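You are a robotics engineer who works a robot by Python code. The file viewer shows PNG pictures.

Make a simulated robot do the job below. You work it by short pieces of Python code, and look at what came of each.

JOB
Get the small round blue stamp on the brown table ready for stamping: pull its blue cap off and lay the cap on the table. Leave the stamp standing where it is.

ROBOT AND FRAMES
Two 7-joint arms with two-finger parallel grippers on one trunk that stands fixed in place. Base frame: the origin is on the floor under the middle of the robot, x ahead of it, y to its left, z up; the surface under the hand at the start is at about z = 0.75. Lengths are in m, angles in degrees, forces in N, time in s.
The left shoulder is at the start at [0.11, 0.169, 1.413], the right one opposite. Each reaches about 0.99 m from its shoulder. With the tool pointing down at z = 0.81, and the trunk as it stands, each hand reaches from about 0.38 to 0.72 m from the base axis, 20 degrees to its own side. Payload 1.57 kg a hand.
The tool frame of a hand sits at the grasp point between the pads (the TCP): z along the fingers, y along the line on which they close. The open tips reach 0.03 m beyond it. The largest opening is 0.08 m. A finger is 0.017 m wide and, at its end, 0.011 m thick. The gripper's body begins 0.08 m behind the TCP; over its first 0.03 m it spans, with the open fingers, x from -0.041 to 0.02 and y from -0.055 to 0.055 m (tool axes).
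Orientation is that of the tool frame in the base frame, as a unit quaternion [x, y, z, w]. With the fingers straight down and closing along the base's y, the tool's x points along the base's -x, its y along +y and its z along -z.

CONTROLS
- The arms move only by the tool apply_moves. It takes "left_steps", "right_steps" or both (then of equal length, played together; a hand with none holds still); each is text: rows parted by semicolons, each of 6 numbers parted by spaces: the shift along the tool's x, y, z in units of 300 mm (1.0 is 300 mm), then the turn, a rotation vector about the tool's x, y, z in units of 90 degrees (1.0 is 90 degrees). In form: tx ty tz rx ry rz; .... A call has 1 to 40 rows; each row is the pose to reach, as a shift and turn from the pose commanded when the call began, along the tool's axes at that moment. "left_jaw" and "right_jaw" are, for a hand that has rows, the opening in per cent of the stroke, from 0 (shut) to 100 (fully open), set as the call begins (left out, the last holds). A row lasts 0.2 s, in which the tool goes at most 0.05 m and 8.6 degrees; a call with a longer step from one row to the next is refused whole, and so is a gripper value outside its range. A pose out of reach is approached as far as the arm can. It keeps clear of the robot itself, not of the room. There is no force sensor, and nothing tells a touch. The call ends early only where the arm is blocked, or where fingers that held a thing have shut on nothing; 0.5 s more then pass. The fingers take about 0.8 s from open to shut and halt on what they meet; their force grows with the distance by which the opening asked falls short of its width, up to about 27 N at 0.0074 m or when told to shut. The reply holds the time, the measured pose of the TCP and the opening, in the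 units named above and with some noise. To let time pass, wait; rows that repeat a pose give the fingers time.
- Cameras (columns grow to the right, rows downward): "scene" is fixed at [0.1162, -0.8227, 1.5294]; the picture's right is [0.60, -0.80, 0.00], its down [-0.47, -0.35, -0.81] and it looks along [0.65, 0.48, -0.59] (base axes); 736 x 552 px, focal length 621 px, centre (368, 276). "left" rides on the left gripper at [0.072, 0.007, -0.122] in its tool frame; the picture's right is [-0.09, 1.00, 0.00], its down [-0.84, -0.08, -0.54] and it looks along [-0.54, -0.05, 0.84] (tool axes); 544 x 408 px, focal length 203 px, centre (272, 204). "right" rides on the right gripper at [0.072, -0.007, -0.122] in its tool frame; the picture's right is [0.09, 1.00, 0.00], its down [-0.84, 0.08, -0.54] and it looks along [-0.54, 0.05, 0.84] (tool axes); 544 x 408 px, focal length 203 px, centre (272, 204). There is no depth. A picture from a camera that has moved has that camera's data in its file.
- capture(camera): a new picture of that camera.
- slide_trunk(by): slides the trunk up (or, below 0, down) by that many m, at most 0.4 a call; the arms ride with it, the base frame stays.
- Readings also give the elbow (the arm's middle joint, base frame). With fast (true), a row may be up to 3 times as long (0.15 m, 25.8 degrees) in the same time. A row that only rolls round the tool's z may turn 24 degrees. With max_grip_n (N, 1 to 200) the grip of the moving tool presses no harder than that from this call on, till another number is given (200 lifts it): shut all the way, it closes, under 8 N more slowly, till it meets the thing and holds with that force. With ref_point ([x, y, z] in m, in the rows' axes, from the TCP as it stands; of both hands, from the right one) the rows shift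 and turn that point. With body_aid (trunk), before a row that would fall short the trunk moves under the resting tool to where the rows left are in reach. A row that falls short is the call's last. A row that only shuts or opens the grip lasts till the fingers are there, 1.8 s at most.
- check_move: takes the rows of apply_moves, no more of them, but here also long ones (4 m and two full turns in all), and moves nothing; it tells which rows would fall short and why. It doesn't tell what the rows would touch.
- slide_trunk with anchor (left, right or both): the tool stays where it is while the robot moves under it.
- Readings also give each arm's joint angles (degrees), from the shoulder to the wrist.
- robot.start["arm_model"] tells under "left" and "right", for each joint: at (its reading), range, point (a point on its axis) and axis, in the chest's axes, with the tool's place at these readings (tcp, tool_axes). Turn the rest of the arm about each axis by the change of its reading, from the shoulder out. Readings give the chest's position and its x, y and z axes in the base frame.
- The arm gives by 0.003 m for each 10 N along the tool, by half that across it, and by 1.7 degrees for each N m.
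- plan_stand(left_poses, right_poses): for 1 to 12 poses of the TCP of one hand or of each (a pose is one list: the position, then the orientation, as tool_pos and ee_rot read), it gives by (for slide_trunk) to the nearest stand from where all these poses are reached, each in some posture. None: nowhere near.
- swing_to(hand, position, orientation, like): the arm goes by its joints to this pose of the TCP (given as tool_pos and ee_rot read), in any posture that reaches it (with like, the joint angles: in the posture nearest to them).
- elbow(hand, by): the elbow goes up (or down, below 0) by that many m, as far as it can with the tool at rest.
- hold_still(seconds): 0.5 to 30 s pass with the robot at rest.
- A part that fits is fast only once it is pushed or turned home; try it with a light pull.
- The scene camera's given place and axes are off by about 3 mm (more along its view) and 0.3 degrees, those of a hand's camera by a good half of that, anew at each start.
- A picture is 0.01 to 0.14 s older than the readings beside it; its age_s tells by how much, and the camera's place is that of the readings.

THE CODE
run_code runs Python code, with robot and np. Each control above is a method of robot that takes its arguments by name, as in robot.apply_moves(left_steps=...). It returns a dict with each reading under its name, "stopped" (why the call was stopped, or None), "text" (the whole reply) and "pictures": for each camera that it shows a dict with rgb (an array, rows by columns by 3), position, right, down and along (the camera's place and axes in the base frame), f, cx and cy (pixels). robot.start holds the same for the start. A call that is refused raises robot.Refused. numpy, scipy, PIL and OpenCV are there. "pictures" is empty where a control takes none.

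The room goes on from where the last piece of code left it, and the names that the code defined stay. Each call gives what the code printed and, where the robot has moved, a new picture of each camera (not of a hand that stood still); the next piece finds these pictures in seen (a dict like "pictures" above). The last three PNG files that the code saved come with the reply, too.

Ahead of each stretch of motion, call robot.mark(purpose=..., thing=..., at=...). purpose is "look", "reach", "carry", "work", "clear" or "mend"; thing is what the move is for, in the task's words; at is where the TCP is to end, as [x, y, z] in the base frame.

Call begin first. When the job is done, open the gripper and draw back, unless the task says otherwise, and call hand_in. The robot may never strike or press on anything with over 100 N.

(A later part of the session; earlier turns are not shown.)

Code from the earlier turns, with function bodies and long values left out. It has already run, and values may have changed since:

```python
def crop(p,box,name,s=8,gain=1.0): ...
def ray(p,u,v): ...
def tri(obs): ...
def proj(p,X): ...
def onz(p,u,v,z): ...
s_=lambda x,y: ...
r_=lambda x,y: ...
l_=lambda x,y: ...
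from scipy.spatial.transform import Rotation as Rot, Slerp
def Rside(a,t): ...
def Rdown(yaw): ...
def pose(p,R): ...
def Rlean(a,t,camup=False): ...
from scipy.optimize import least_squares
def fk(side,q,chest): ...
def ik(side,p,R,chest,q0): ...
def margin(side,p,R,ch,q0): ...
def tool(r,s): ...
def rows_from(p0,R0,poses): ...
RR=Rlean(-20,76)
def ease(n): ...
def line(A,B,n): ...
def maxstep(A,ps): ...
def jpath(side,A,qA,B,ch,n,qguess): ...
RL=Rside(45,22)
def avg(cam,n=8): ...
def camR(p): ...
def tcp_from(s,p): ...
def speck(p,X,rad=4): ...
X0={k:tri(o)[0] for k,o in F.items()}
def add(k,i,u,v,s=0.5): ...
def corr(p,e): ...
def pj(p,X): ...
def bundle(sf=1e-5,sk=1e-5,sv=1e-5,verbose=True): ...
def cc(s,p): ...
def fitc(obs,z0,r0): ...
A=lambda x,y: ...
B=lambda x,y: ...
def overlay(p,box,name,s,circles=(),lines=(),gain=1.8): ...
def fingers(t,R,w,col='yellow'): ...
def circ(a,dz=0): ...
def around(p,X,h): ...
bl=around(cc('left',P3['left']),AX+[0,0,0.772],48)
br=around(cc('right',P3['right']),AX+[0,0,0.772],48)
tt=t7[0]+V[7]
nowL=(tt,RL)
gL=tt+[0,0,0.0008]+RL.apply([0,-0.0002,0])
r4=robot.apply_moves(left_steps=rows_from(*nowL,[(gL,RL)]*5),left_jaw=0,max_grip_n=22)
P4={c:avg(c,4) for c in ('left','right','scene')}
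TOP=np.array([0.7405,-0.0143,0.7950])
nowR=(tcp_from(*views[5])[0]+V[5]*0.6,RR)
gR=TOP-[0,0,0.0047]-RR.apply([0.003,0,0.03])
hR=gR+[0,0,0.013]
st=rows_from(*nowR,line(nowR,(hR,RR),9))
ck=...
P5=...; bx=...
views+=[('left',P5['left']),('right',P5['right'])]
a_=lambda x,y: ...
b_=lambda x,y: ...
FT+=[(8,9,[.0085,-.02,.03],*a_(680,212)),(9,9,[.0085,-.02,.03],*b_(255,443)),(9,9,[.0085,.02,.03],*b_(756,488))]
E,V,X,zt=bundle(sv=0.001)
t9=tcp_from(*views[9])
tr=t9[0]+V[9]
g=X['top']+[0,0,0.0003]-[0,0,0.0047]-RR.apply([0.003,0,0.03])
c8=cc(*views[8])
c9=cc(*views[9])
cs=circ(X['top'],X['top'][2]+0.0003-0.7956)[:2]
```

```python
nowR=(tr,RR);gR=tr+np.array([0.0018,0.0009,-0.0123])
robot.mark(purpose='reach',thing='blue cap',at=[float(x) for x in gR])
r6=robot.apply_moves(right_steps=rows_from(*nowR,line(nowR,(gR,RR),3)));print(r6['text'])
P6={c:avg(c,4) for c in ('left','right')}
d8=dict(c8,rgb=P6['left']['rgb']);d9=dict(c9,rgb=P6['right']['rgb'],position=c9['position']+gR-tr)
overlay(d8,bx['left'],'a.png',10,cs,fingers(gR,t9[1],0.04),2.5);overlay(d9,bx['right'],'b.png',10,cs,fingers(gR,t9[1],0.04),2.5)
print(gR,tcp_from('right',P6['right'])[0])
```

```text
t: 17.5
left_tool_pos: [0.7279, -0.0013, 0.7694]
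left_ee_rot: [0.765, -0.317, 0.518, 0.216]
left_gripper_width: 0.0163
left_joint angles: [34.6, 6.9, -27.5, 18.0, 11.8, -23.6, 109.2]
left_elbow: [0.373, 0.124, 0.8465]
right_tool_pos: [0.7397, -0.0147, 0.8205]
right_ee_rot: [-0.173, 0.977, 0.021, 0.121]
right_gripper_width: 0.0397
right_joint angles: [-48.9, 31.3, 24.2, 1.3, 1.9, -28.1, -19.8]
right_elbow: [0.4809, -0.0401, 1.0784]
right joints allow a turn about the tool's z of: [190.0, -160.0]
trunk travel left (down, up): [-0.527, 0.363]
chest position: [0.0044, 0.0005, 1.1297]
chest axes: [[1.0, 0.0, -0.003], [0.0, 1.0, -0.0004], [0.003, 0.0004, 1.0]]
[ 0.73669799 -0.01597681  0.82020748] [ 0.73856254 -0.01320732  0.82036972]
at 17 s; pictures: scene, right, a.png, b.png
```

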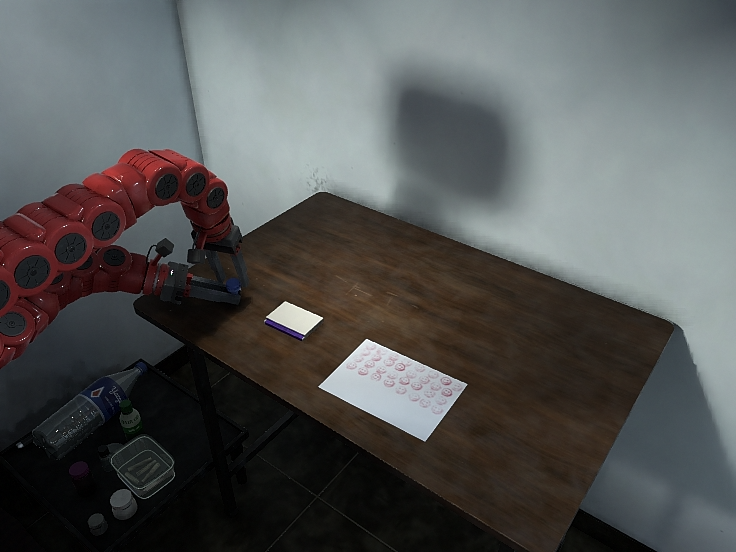

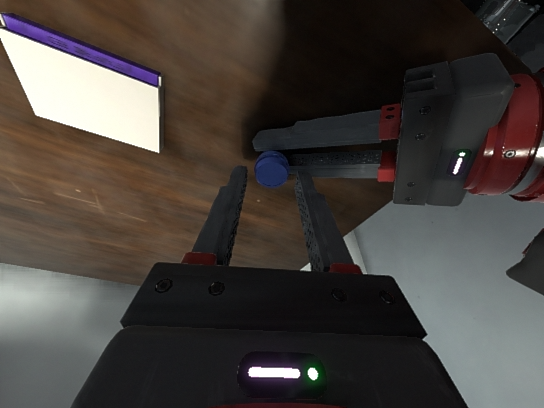

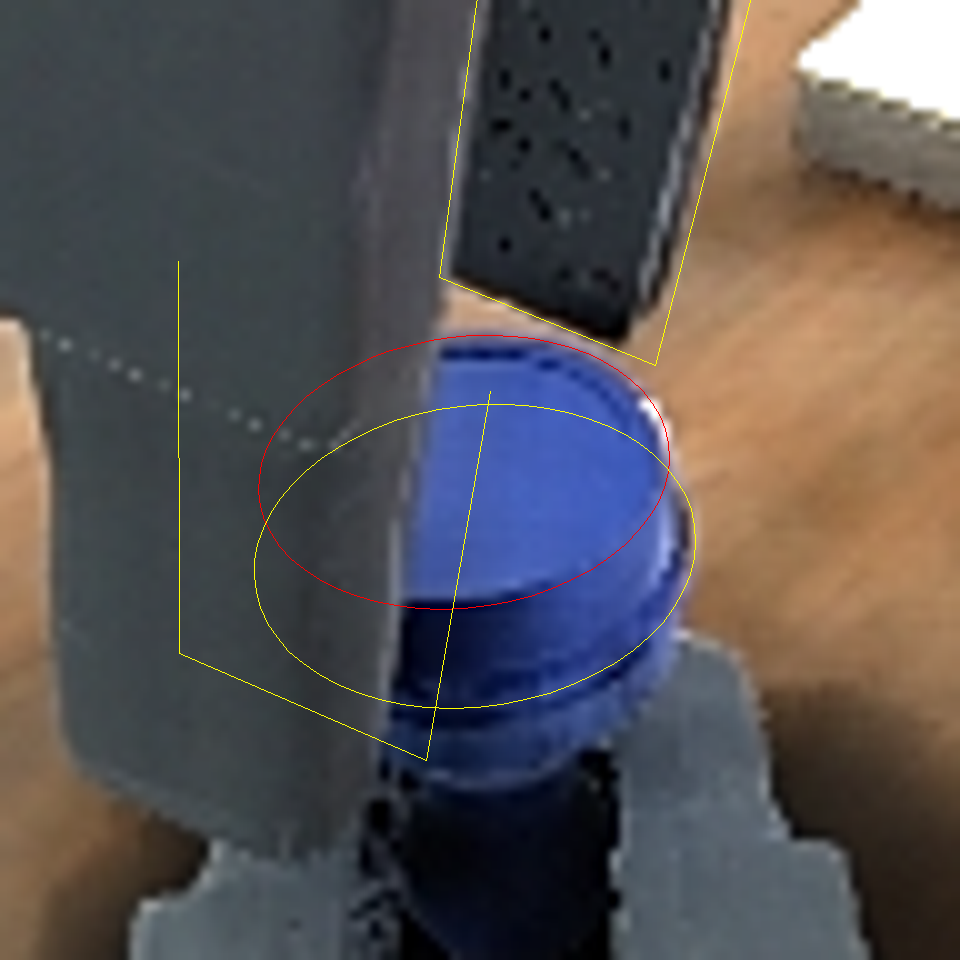

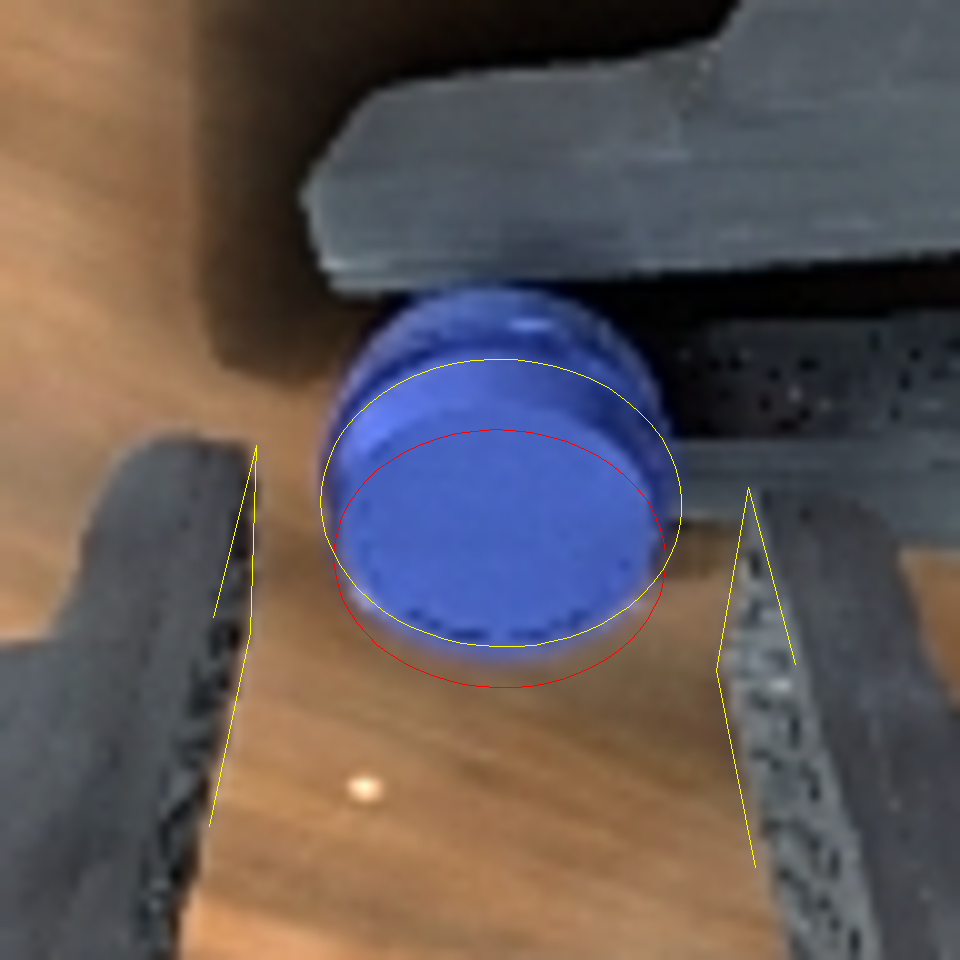

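```python
def f(d):
    t=gR+d;q=dict(d9,position=d9['position']+d)
    return np.r_[pj(q,X['top'])-b_(496,533),pj(d8,t+t9[1].apply([.0085,-.02,.03]))-a_(629,346),pj(q,X['speck2'])-pj(c9,X['speck2'])-(np.array(b_(365,788))-b_(376,750))]
s=least_squares(f,np.zeros(3),x_scale=1e-3);print(s.x,s.fun)
tR6=gR+s.x
print('cap top in tool',RR.inv().apply(X['top']-tR6),'cap mid',RR.inv().apply(X['top']-[0,0,0.003]-tR6),'corner below cap top',X['top'][2]-(tR6+RR.apply([.0085,0,.03]))[2])
```

```text
[0.0014667  0.00112894 0.00172123] [-0.06793503  0.01279672 -0.02495431 -0.02414996  0.08918424  0.03958766]
cap top in tool [ 0.00393655 -0.00033375  0.02716488] cap mid [ 0.00466231 -0.00033375  0.03007577] corner below cap top 0.0038549047950232618
at 17 s; pictures: none, as the robot has not moved
```

```python
gR2=tR6+np.array([-0.0006,-0.0005,-0.0015])
robot.mark(purpose='reach',thing='blue cap',at=[float(x) for x in gR2])
r7=robot.apply_moves(right_steps=rows_from(tR6,RR,[(gR2,RR)]))
r8=robot.apply_moves(right_steps='0 0 0 0 0 0',right_jaw=0,max_grip_n=20);print(r7['right_tool_pos'],r8['text'])
P8={c:avg(c,4) for c in ('left','right')}
d8=dict(c8,rgb=P8['left']['rgb']);d9=dict(c9,rgb=P8['right']['rgb'],position=c9['position']+gR2-tr)
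w=r8['right_gripper_width']
overlay(d8,bx['left'],'a.png',10,cs,fingers(gR2,t9[1],w),2.5);overlay(d9,bx['right'],'b.png',10,cs,fingers(gR2,t9[1],w),2.5)
```

```text
[0.7375, -0.0146, 0.8191] t: 19.2
left_tool_pos: [0.7279, -0.0013, 0.7694]
left_ee_rot: [0.765, -0.316, 0.519, 0.215]
left_gripper_width: 0.0163
left_joint angles: [34.7, 6.9, -27.5, 18.0, 12.1, -23.6, 109.1]
left_elbow: [0.3728, 0.1264, 0.8463]
right_tool_pos: [0.7377, -0.0147, 0.8191]
right_ee_rot: [-0.173, 0.977, 0.021, 0.12]
right_gripper_width: 0.028
right_joint angles: [-49.0, 31.3, 24.2, 1.2, 1.9, -28.1, -19.9]
right_elbow: [0.4844, -0.0377, 1.0815]
right joints allow a turn about the tool's z of: [190.0, -160.0]
trunk travel left (down, up): [-0.527, 0.363]
chest position: [0.0041, 0.0004, 1.1297]
chest axes: [[1.0, 0.0, -0.0027], [0.0, 1.0, -0.0003], [0.0027, 0.0003, 1.0]]
at 19 s; pictures: scene, right, a.png, b.png
```

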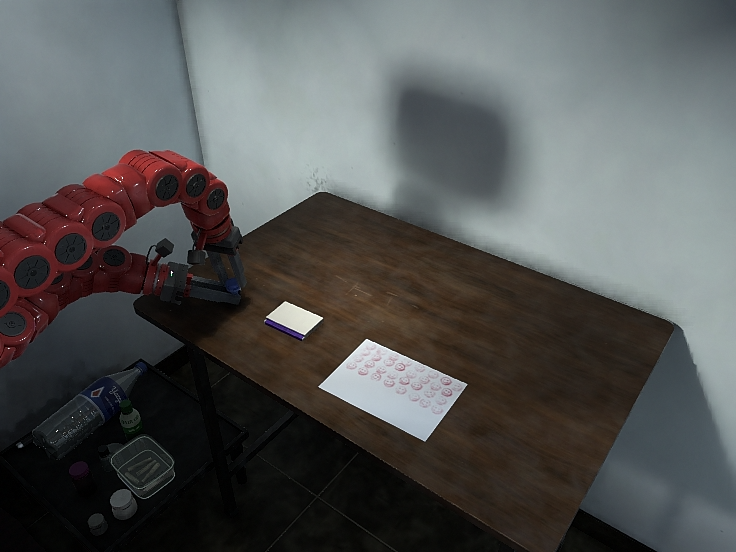

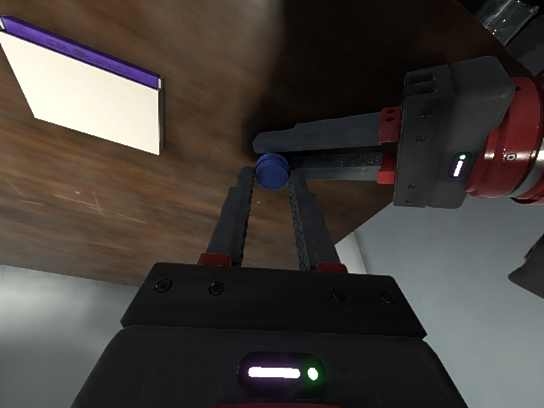

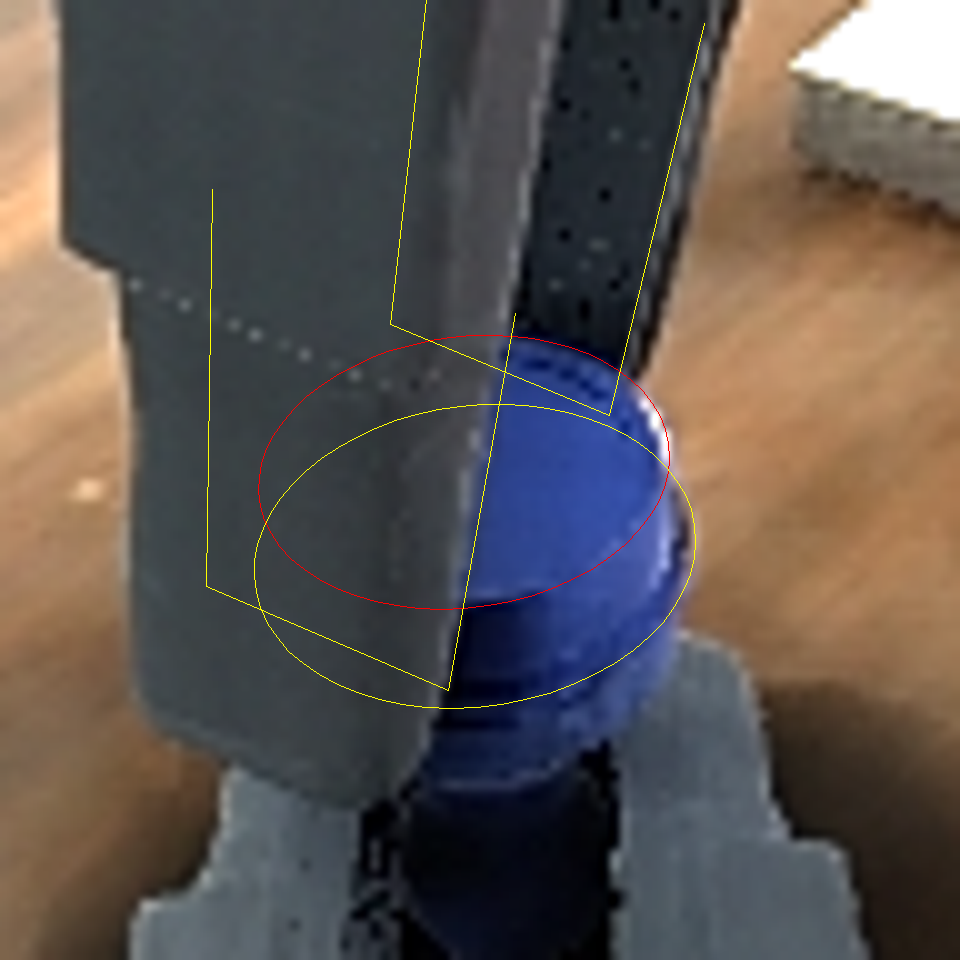

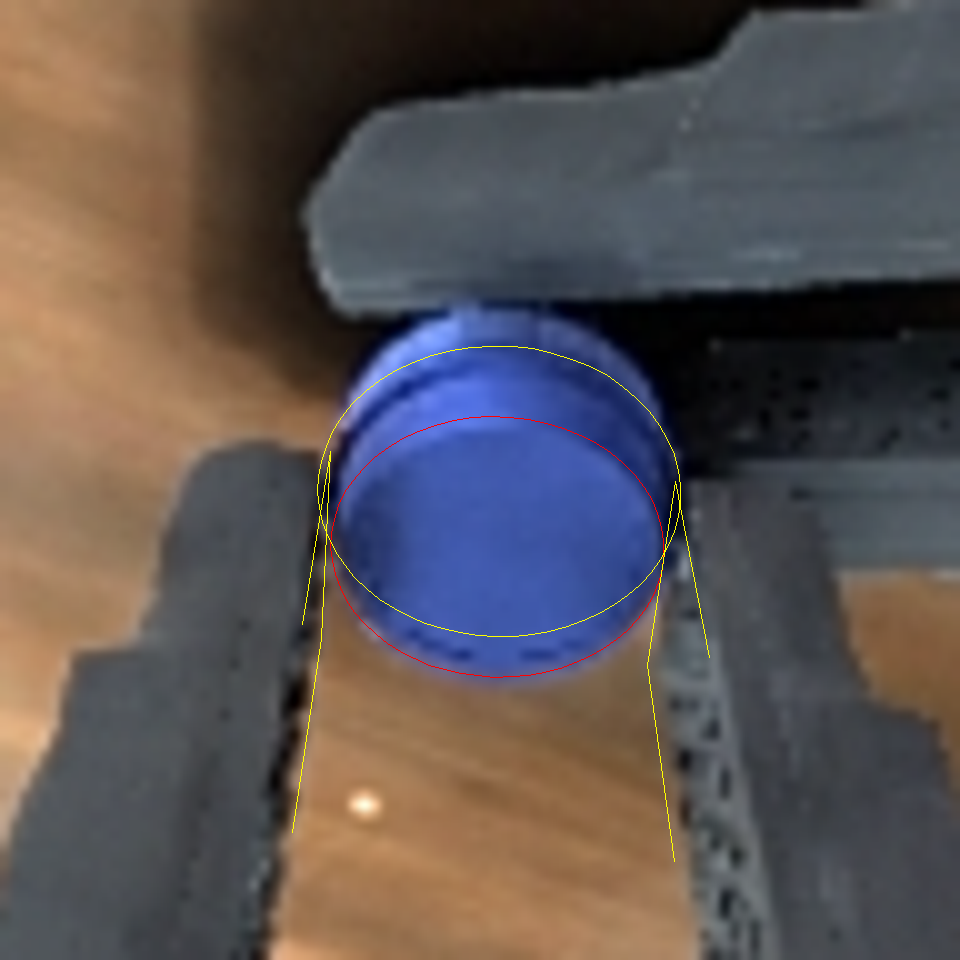

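```python
up=[0.0015,0.0035,0.006,0.0085,0.011,0.014,0.018,0.022,0.025]
uR=gR2+[0,0,up[-1]]
robot.mark(purpose='work',thing='blue cap',at=[float(x) for x in uR])
r9=robot.apply_moves(right_steps=rows_from(gR2,RR,[(gR2+[0,0,z],RR) for z in up]));print(r9['text'])
P9={c:avg(c,4) for c in ('left','right','scene')}
crop(P9['left'],(210,85,330,215),'a.png',8,2.2);crop(P9['right'],bx['right'],'b.png',10,2.5);crop(P9['scene'],(195,245,275,325),'c.png',12,2.5)
```

```text
t: 21.6
left_tool_pos: [0.728, -0.0014, 0.7694]
left_ee_rot: [0.765, -0.316, 0.518, 0.214]
left_gripper_width: 0.0163
left_joint angles: [34.6, 6.9, -27.5, 18.0, 11.9, -23.6, 109.2]
left_elbow: [0.3707, 0.1228, 0.845]
right_tool_pos: [0.7362, -0.0152, 0.8427]
right_ee_rot: [-0.173, 0.977, 0.023, 0.121]
right_gripper_width: 0.0272
right_joint angles: [-49.8, 31.6, 24.8, 2.2, 1.4, -29.5, -20.1]
right_elbow: [0.4796, -0.0389, 1.0897]
right joints allow a turn about the tool's z of: [190.0, -160.0]
trunk travel left (down, up): [-0.527, 0.363]
chest position: [0.0044, 0.0004, 1.1297]
chest axes: [[1.0, 0.0, -0.003], [0.0, 1.0, -0.0004], [0.003, 0.0004, 1.0]]
at 22 s; pictures: scene, right, a.png, b.png, c.png
```

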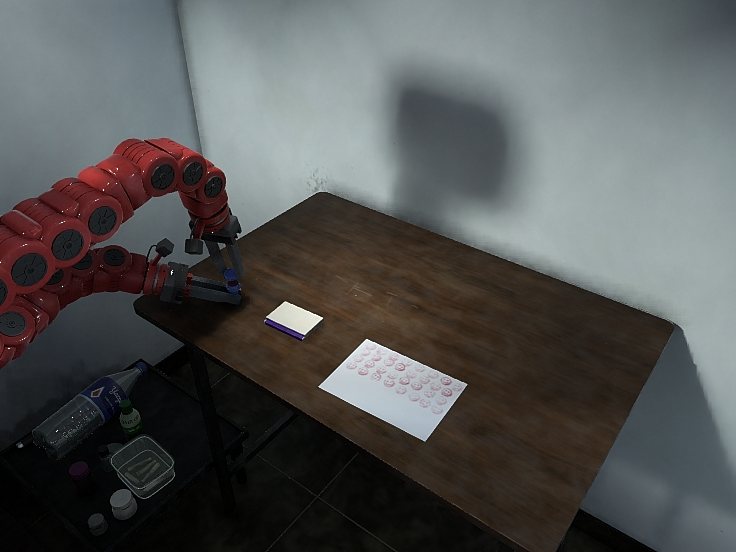

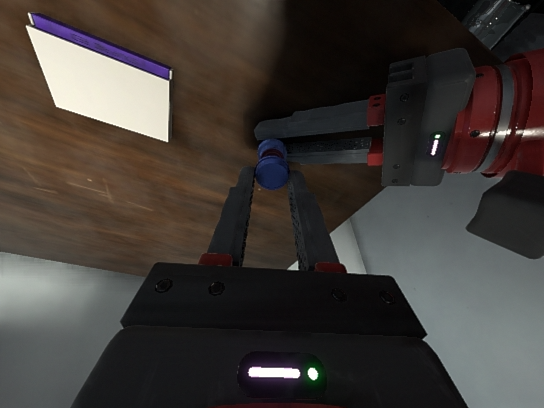

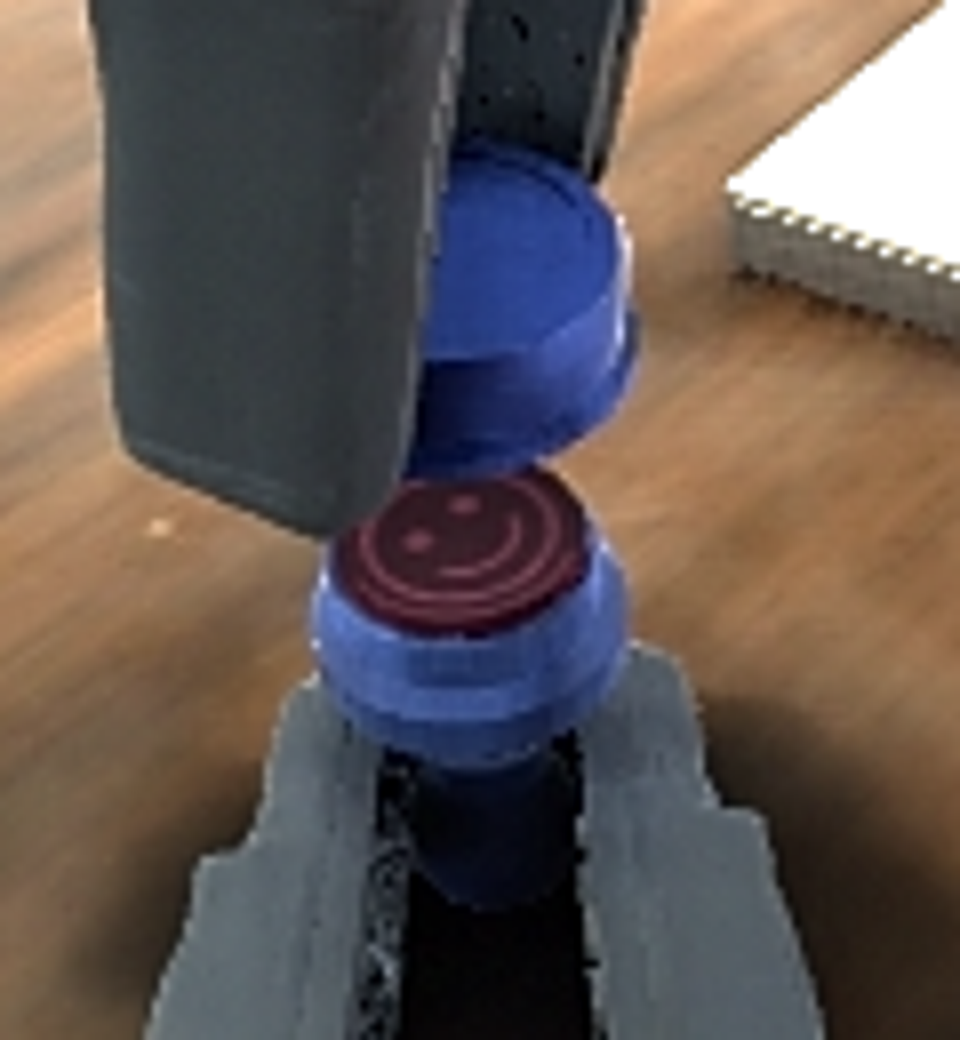

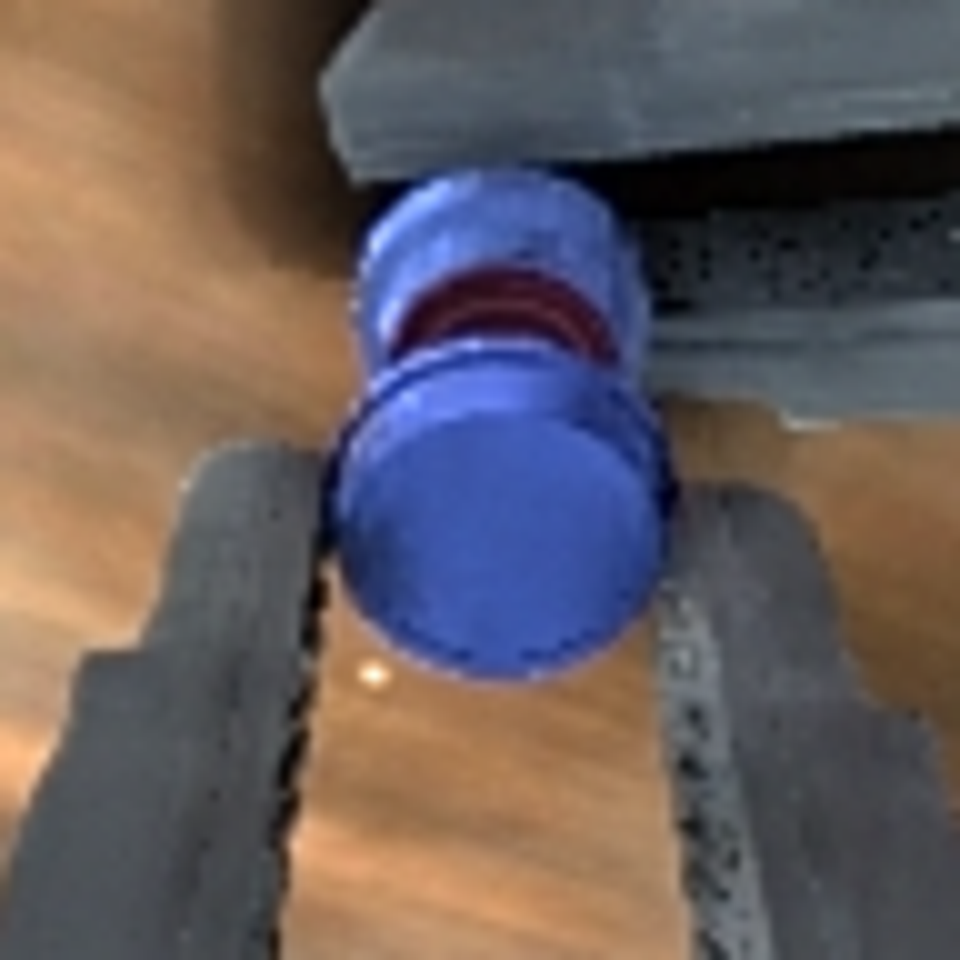

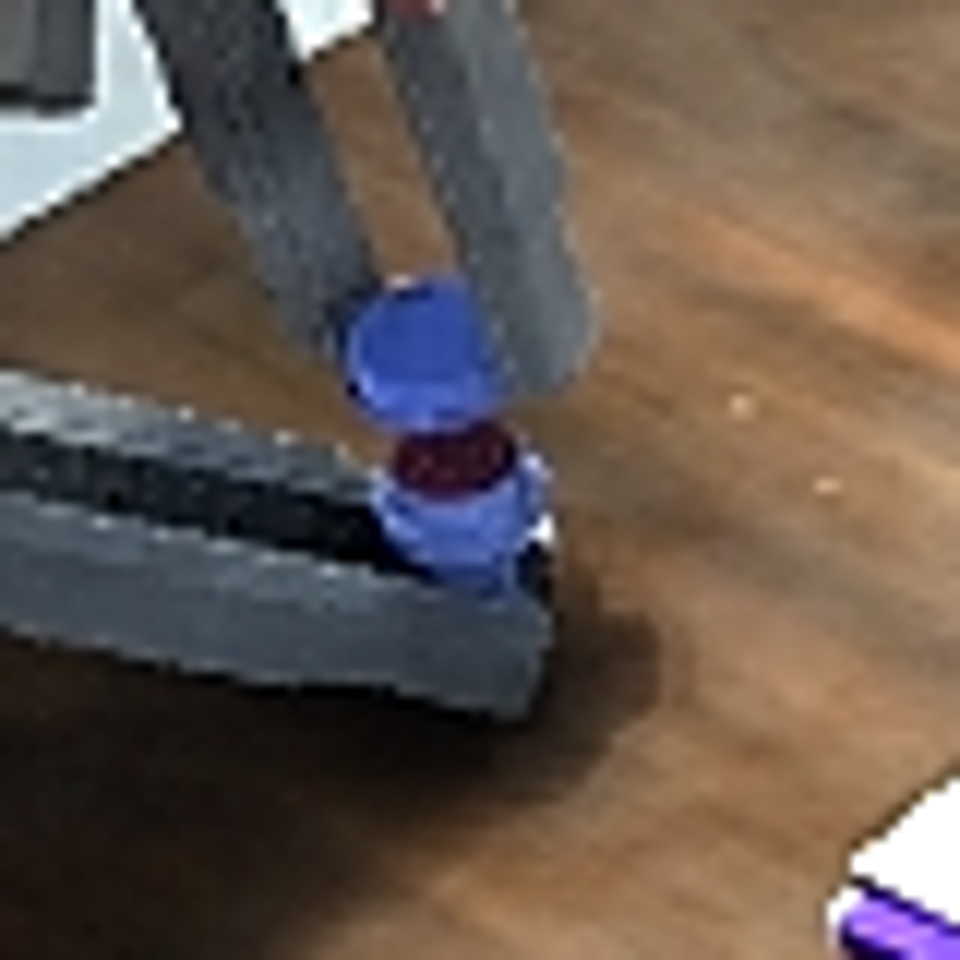

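```python
tR9=uR+[-0.001,-0.0005,-0.001]
e8=dict(c8,rgb=P9['left']['rgb']);e9=dict(c9,rgb=P9['right']['rgb'],position=c9['position']+tR9-tr)
A=lambda x,y:(e8,210+x/8,85+y/8);B=lambda x,y:(e9,*b_(x,y))
topo=[A(470,143),A(560,163),A(610,215),A(622,260),A(600,310),A(540,348),A(440,362),B(505,409),B(400,440),B(340,540),B(390,640),B(505,684),B(620,640),B(668,545),B(610,445)]
boto=[A(420,480),A(500,474),A(570,442),A(620,392),A(640,330),B(500,337),B(410,360),B(600,366),B(350,420),B(660,435)]
def onpl(o,c,n):
    a,d=ray(*o);return a+d*((c-a)@n)/(d@n)
def f(x):
    c=x[:3];n=Rot.from_rotvec(RR.apply([0,1,0])*x[3]).apply([0,0,1])
    return [1000*(np.linalg.norm(onpl(o,c,n)-c)-x[4]) for o in topo]+[1000*(np.linalg.norm(onpl(o,c-n*x[5],n)-c+n*x[5])-x[6]) for o in boto]
s=least_squares(f,[0.740,-0.014,0.819,0,0.0134,0.007,0.015],x_scale=1e-3);x=s.x
n=Rot.from_rotvec(RR.apply([0,1,0])*x[3]).apply([0,0,1])
print(x,np.degrees(x[3]),n,np.round(s.fun,1));capT=RR.inv().apply(x[:3]-tR9);capN=RR.inv().apply(n);print('cap top in tool',capT,capN)
cs2=[((0.7409,-0.0142,0.7905),0.011,'yellow'),((0.7409,-0.0142,0.7785),0.0133,'lime'),((0.7409,-0.0142,0.7495),0.007,'white')]
overlay(e8,(210,85,330,215),'a.png',8,cs2,fingers(tR9,t9[1],0.0272),2.2)
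overlay(dict(c8,rgb=P4['left']['rgb']),(210,85,330,215),'b.png',8,cs2,[],2.2)
```

```text
[ 0.7399966  -0.01421162  0.81813573 -0.09406609  0.01314405  0.00795435
  0.01467634] -5.389589871159126 [-0.08826291 -0.03212507  0.99557905] [-0.4  0.3 -0.2  0.   0.3  0.3 -0.4 -0.1 -0.1 -0.  -0.2  0.3  0.   0.2
 -0.2  0.1  0.2 -0.2 -0.3  0.5  0.2  0.2 -0.1 -0.1 -0.5]
cap top in tool [0.0026887  0.0003638  0.02642754] [-1.49714989e-01 -1.35078333e-17 -9.88729195e-01]
at 22 s; pictures: a.png, b.png
```

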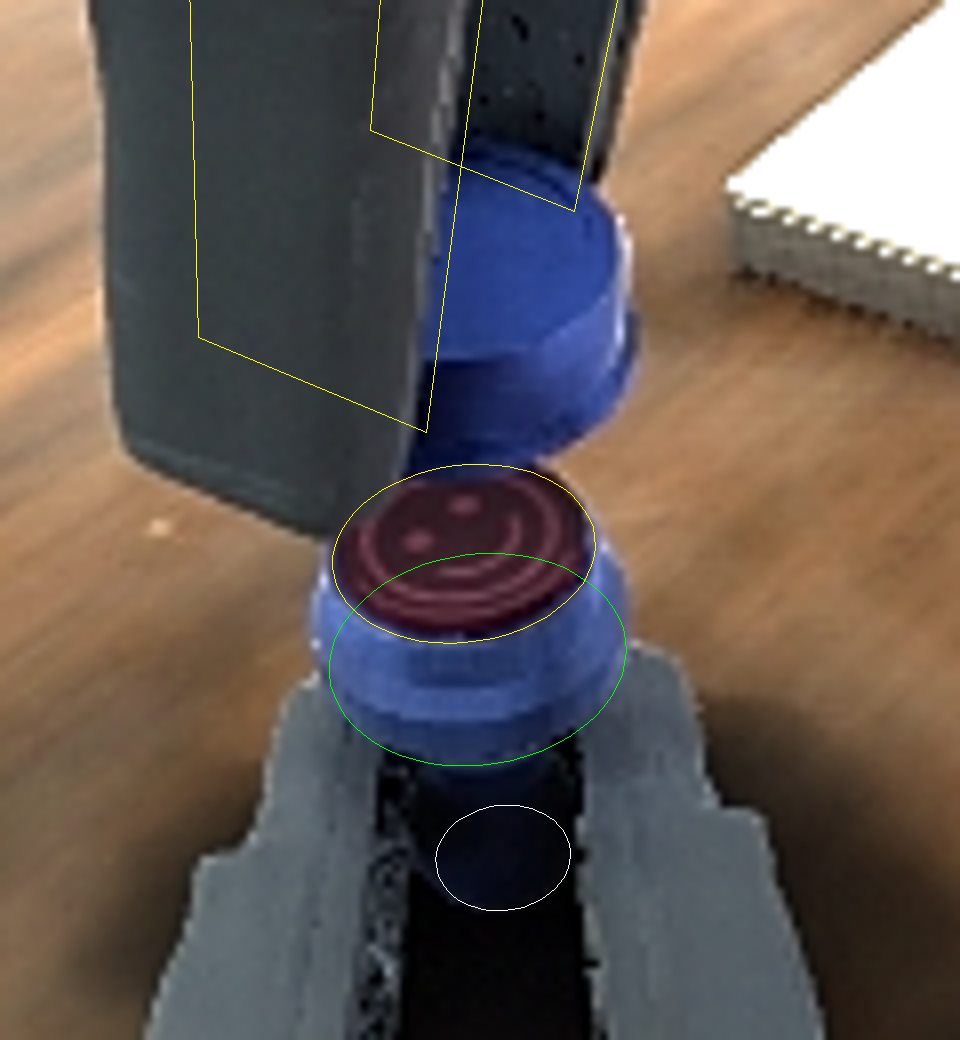

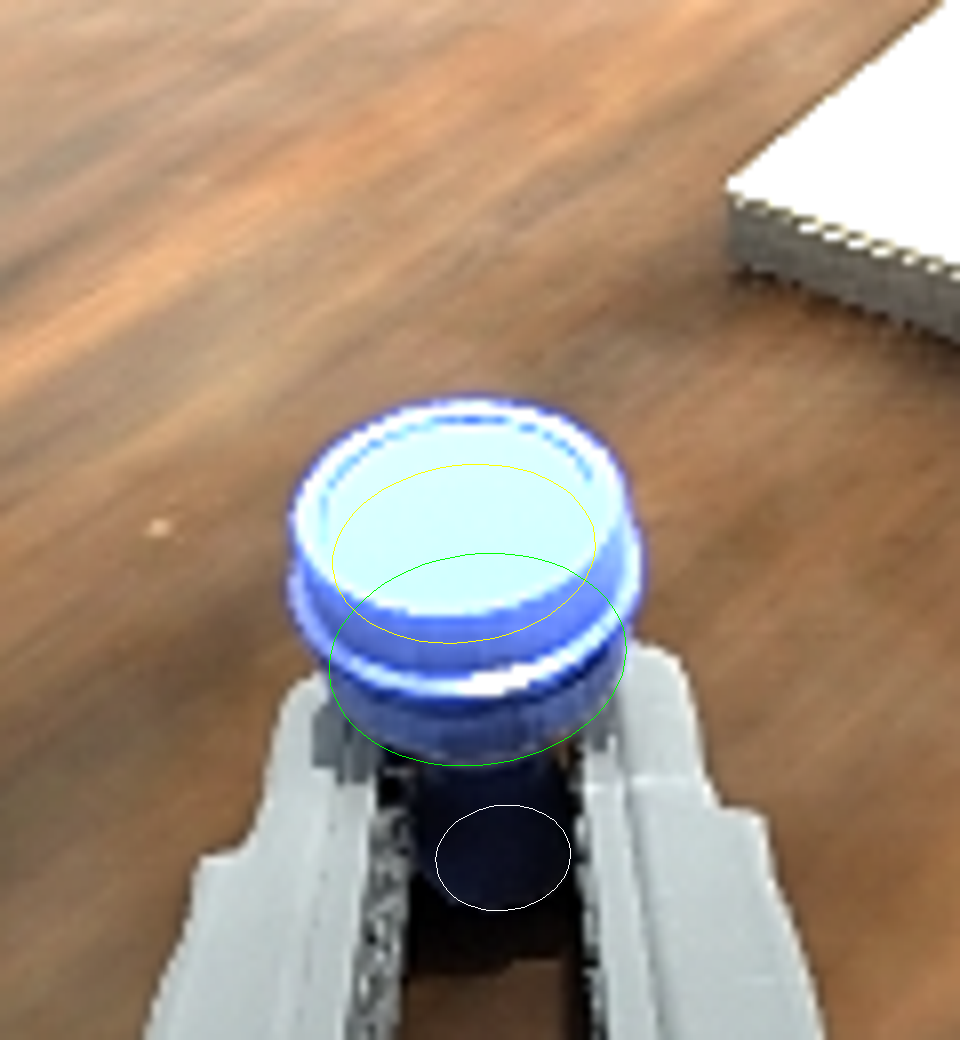

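```python
RP=Rlean(-20,81.3)
spot=np.array([0.684,-0.067,zt])
pP=spot+[0,0,0.0077]-RP.apply(capT)
def bez(A,ctrl,B,n):
    sl=Slerp([0,1],Rot.concatenate([A[1],B[1]]));pts=[A[0]]+ctrl+[B[0]];out=[]
    for s in ease(n):
        q=[np.array(p) for p in pts]
        while len(q)>1:q=[a*(1-s)+b*s for a,b in zip(q,q[1:])]
        out.append((q[0],sl(min(1,s*1.2))))
    return out
path=bez((tR9,RR),[np.r_[(tR9[:2]*0.3+pP[:2]*0.7),tR9[2]+0.003],pP+[0,0,0.04]],(pP+[0,0,0.0015],RP),11)+[(pP,RP)]
st=rows_from(tR9,RR,path);ck=robot.check_move(right_steps=st)['text'];print(ck,pP);print(np.round([p for p,_ in path],3))
if ck.startswith('every'):
    robot.mark(purpose='carry',thing='blue cap',at=[float(x) for x in pP])
    r10=robot.apply_moves(right_steps=st);print(r10['text'])
    P10={c:avg(c,4) for c in ('left','right','scene')}
    q=dict(c8,rgb=P10['left']['rgb'])
    overlay(q,around(q,spot,45),'a.png',10,[(spot,0.0147,'yellow'),(spot+[0,0,0.008],0.0132,'red')],fingers(pP,RP,0.027),3)
    crop(P10['right'],bx['right'],'b.png',10,3);crop(P10['scene'],(195,260,285,350),'c.png',10,2.5)
    print(tcp_from('right',P10['right'])[0])
```

```text
every row is in reach [ 0.68286553 -0.06780006  0.78360863]
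[[ 0.732 -0.02   0.845]
 [ 0.723 -0.029  0.844]
 [ 0.714 -0.038  0.842]
 [ 0.705 -0.046  0.839]
 [ 0.699 -0.053  0.833]
 [ 0.693 -0.058  0.827]
 [ 0.689 -0.062  0.819]
 [ 0.686 -0.065  0.81 ]
 [ 0.684 -0.067  0.799]
 [ 0.683 -0.068  0.79 ]
 [ 0.683 -0.068  0.785]
 [ 0.683 -0.068  0.784]]
t: 24.4
left_tool_pos: [0.7279, -0.0014, 0.7694]
left_ee_rot: [0.766, -0.315, 0.518, 0.214]
left_gripper_width: 0.0163
left_joint angles: [34.6, 6.9, -27.5, 18.0, 11.9, -23.6, 109.2]
left_elbow: [0.3707, 0.1228, 0.845]
right_tool_pos: [0.6833, -0.0665, 0.7837]
right_ee_rot: [-0.176, 0.981, 0.013, 0.076]
right_gripper_width: 0.0272
right_joint angles: [-62.8, 29.3, 35.6, 1.7, 6.2, -29.4, -28.2]
right_elbow: [0.4486, -0.0559, 1.054]
right joints allow a turn about the tool's z of: [200.0, -160.0]
trunk travel left (down, up): [-0.527, 0.363]
chest position: [0.0039, 0.0004, 1.1298]
chest axes: [[1.0, 0.0, -0.0026], [0.0, 1.0, -0.0004], [0.0026, 0.0004, 1.0]]
[ 0.68247163 -0.06758033  0.78285149]
at 24 s; pictures: scene, right, a.png, b.png, c.png
```

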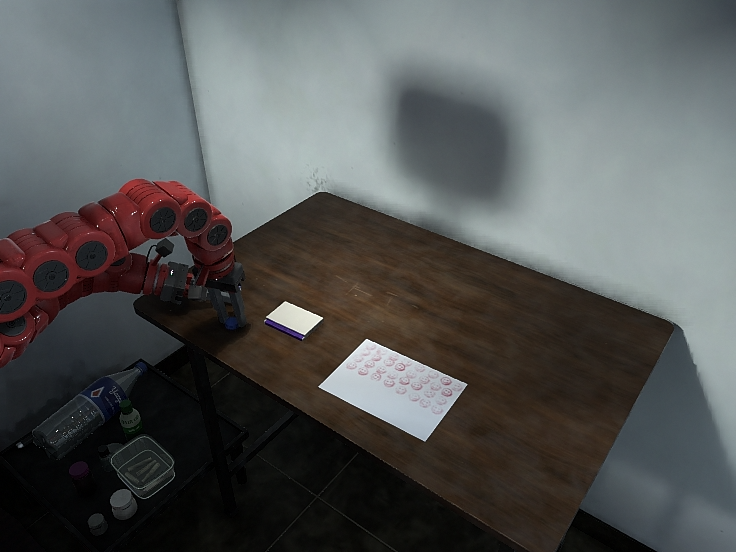

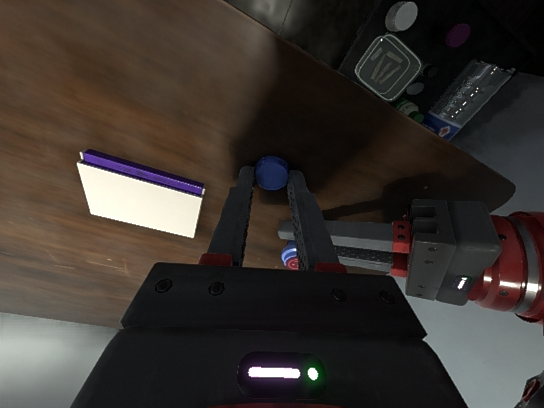

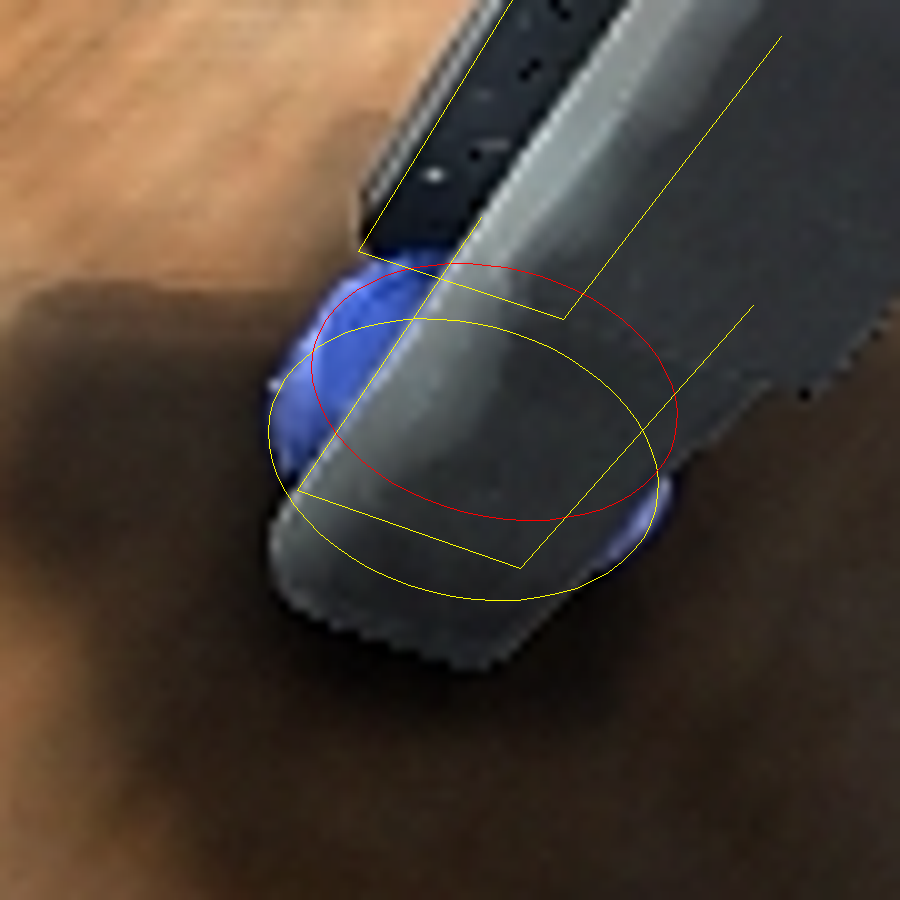

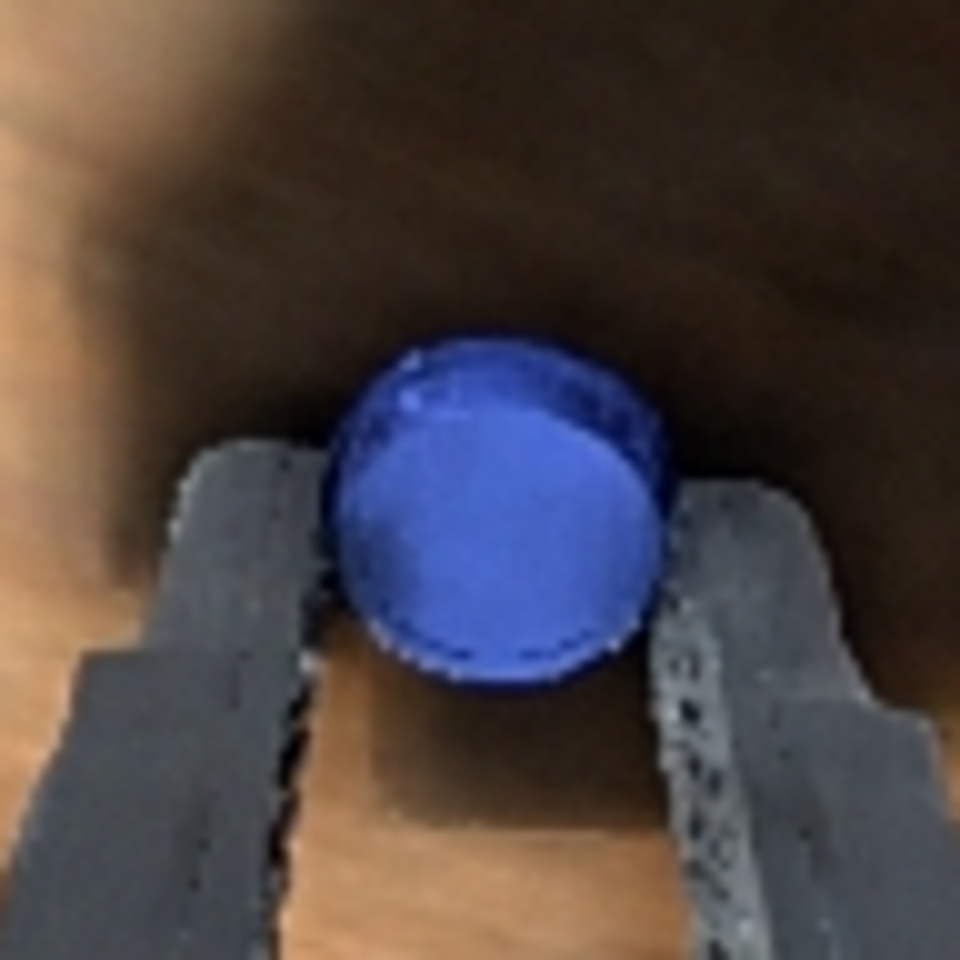

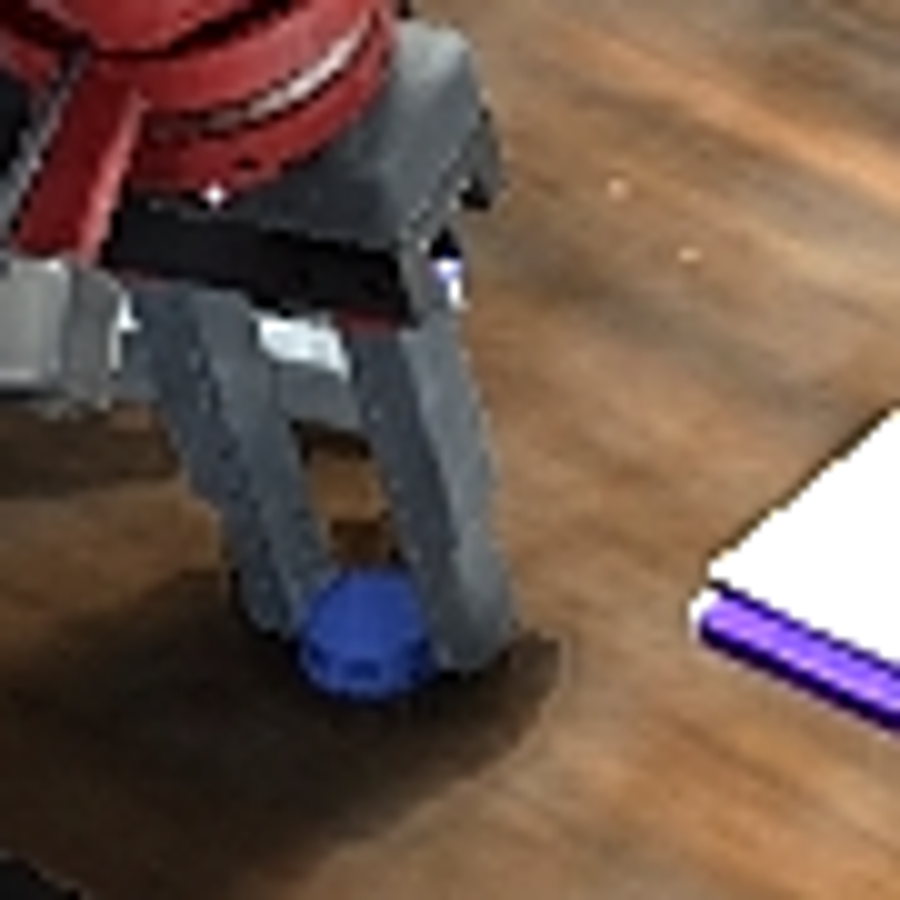

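```python
outR=(np.array([0.70,-0.125,0.885]),RR)
path=[(pP-[0,0,0.0004],RP)]*3+bez((pP,RP),[pP+[0,0,0.05]],outR,8)
stR=rows_from(pP,RP,path);stL='; '.join(['0 0 0 0 0 0']*len(path))
ck=robot.check_move(right_steps=stR,left_steps=stL)['text'];print(ck)
if ck.startswith('every'):
    robot.mark(purpose='clear',thing='blue cap',at=[float(x) for x in outR[0]])
    r11=robot.apply_moves(right_steps=stR,left_steps=stL,right_jaw=55,left_jaw=29);print(r11['text'])
    P11={c:avg(c,4) for c in ('left','right','scene')}
    overlay(dict(c8,rgb=P11['left']['rgb']),(210,85,330,215),'a.png',8,cs2,[],2.0)
    crop(P11['scene'],(195,260,285,350),'c.png',10,2)
```

```text
every row is in reach
t: 28.0
left_tool_pos: [0.7277, -0.0017, 0.7694]
left_ee_rot: [0.765, -0.316, 0.518, 0.214]
left_gripper_width: 0.0233
left_joint angles: [34.4, 6.9, -27.5, 18.1, 11.7, -23.7, 109.4]
left_elbow: [0.3699, 0.1257, 0.8419]
right_tool_pos: [0.7003, -0.1245, 0.8839]
right_ee_rot: [-0.171, 0.978, 0.022, 0.12]
right_gripper_width: 0.0442
right_joint angles: [-48.8, 25.6, 34.3, 11.1, 23.5, -38.6, -25.0]
right_elbow: [0.4576, -0.1265, 1.0622]
left joints allow a turn about the tool's z of: [300.0, -70.0]
right joints allow a turn about the tool's z of: [200.0, -150.0]
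trunk travel left (down, up): [-0.527, 0.363]
chest position: [0.0035, 0.0011, 1.1297]
chest axes: [[1.0, 0.0, -0.0028], [0.0, 1.0, -0.0002], [0.0028, 0.0002, 1.0]]
at 28 s; pictures: scene, right, left, a.png, c.png
```

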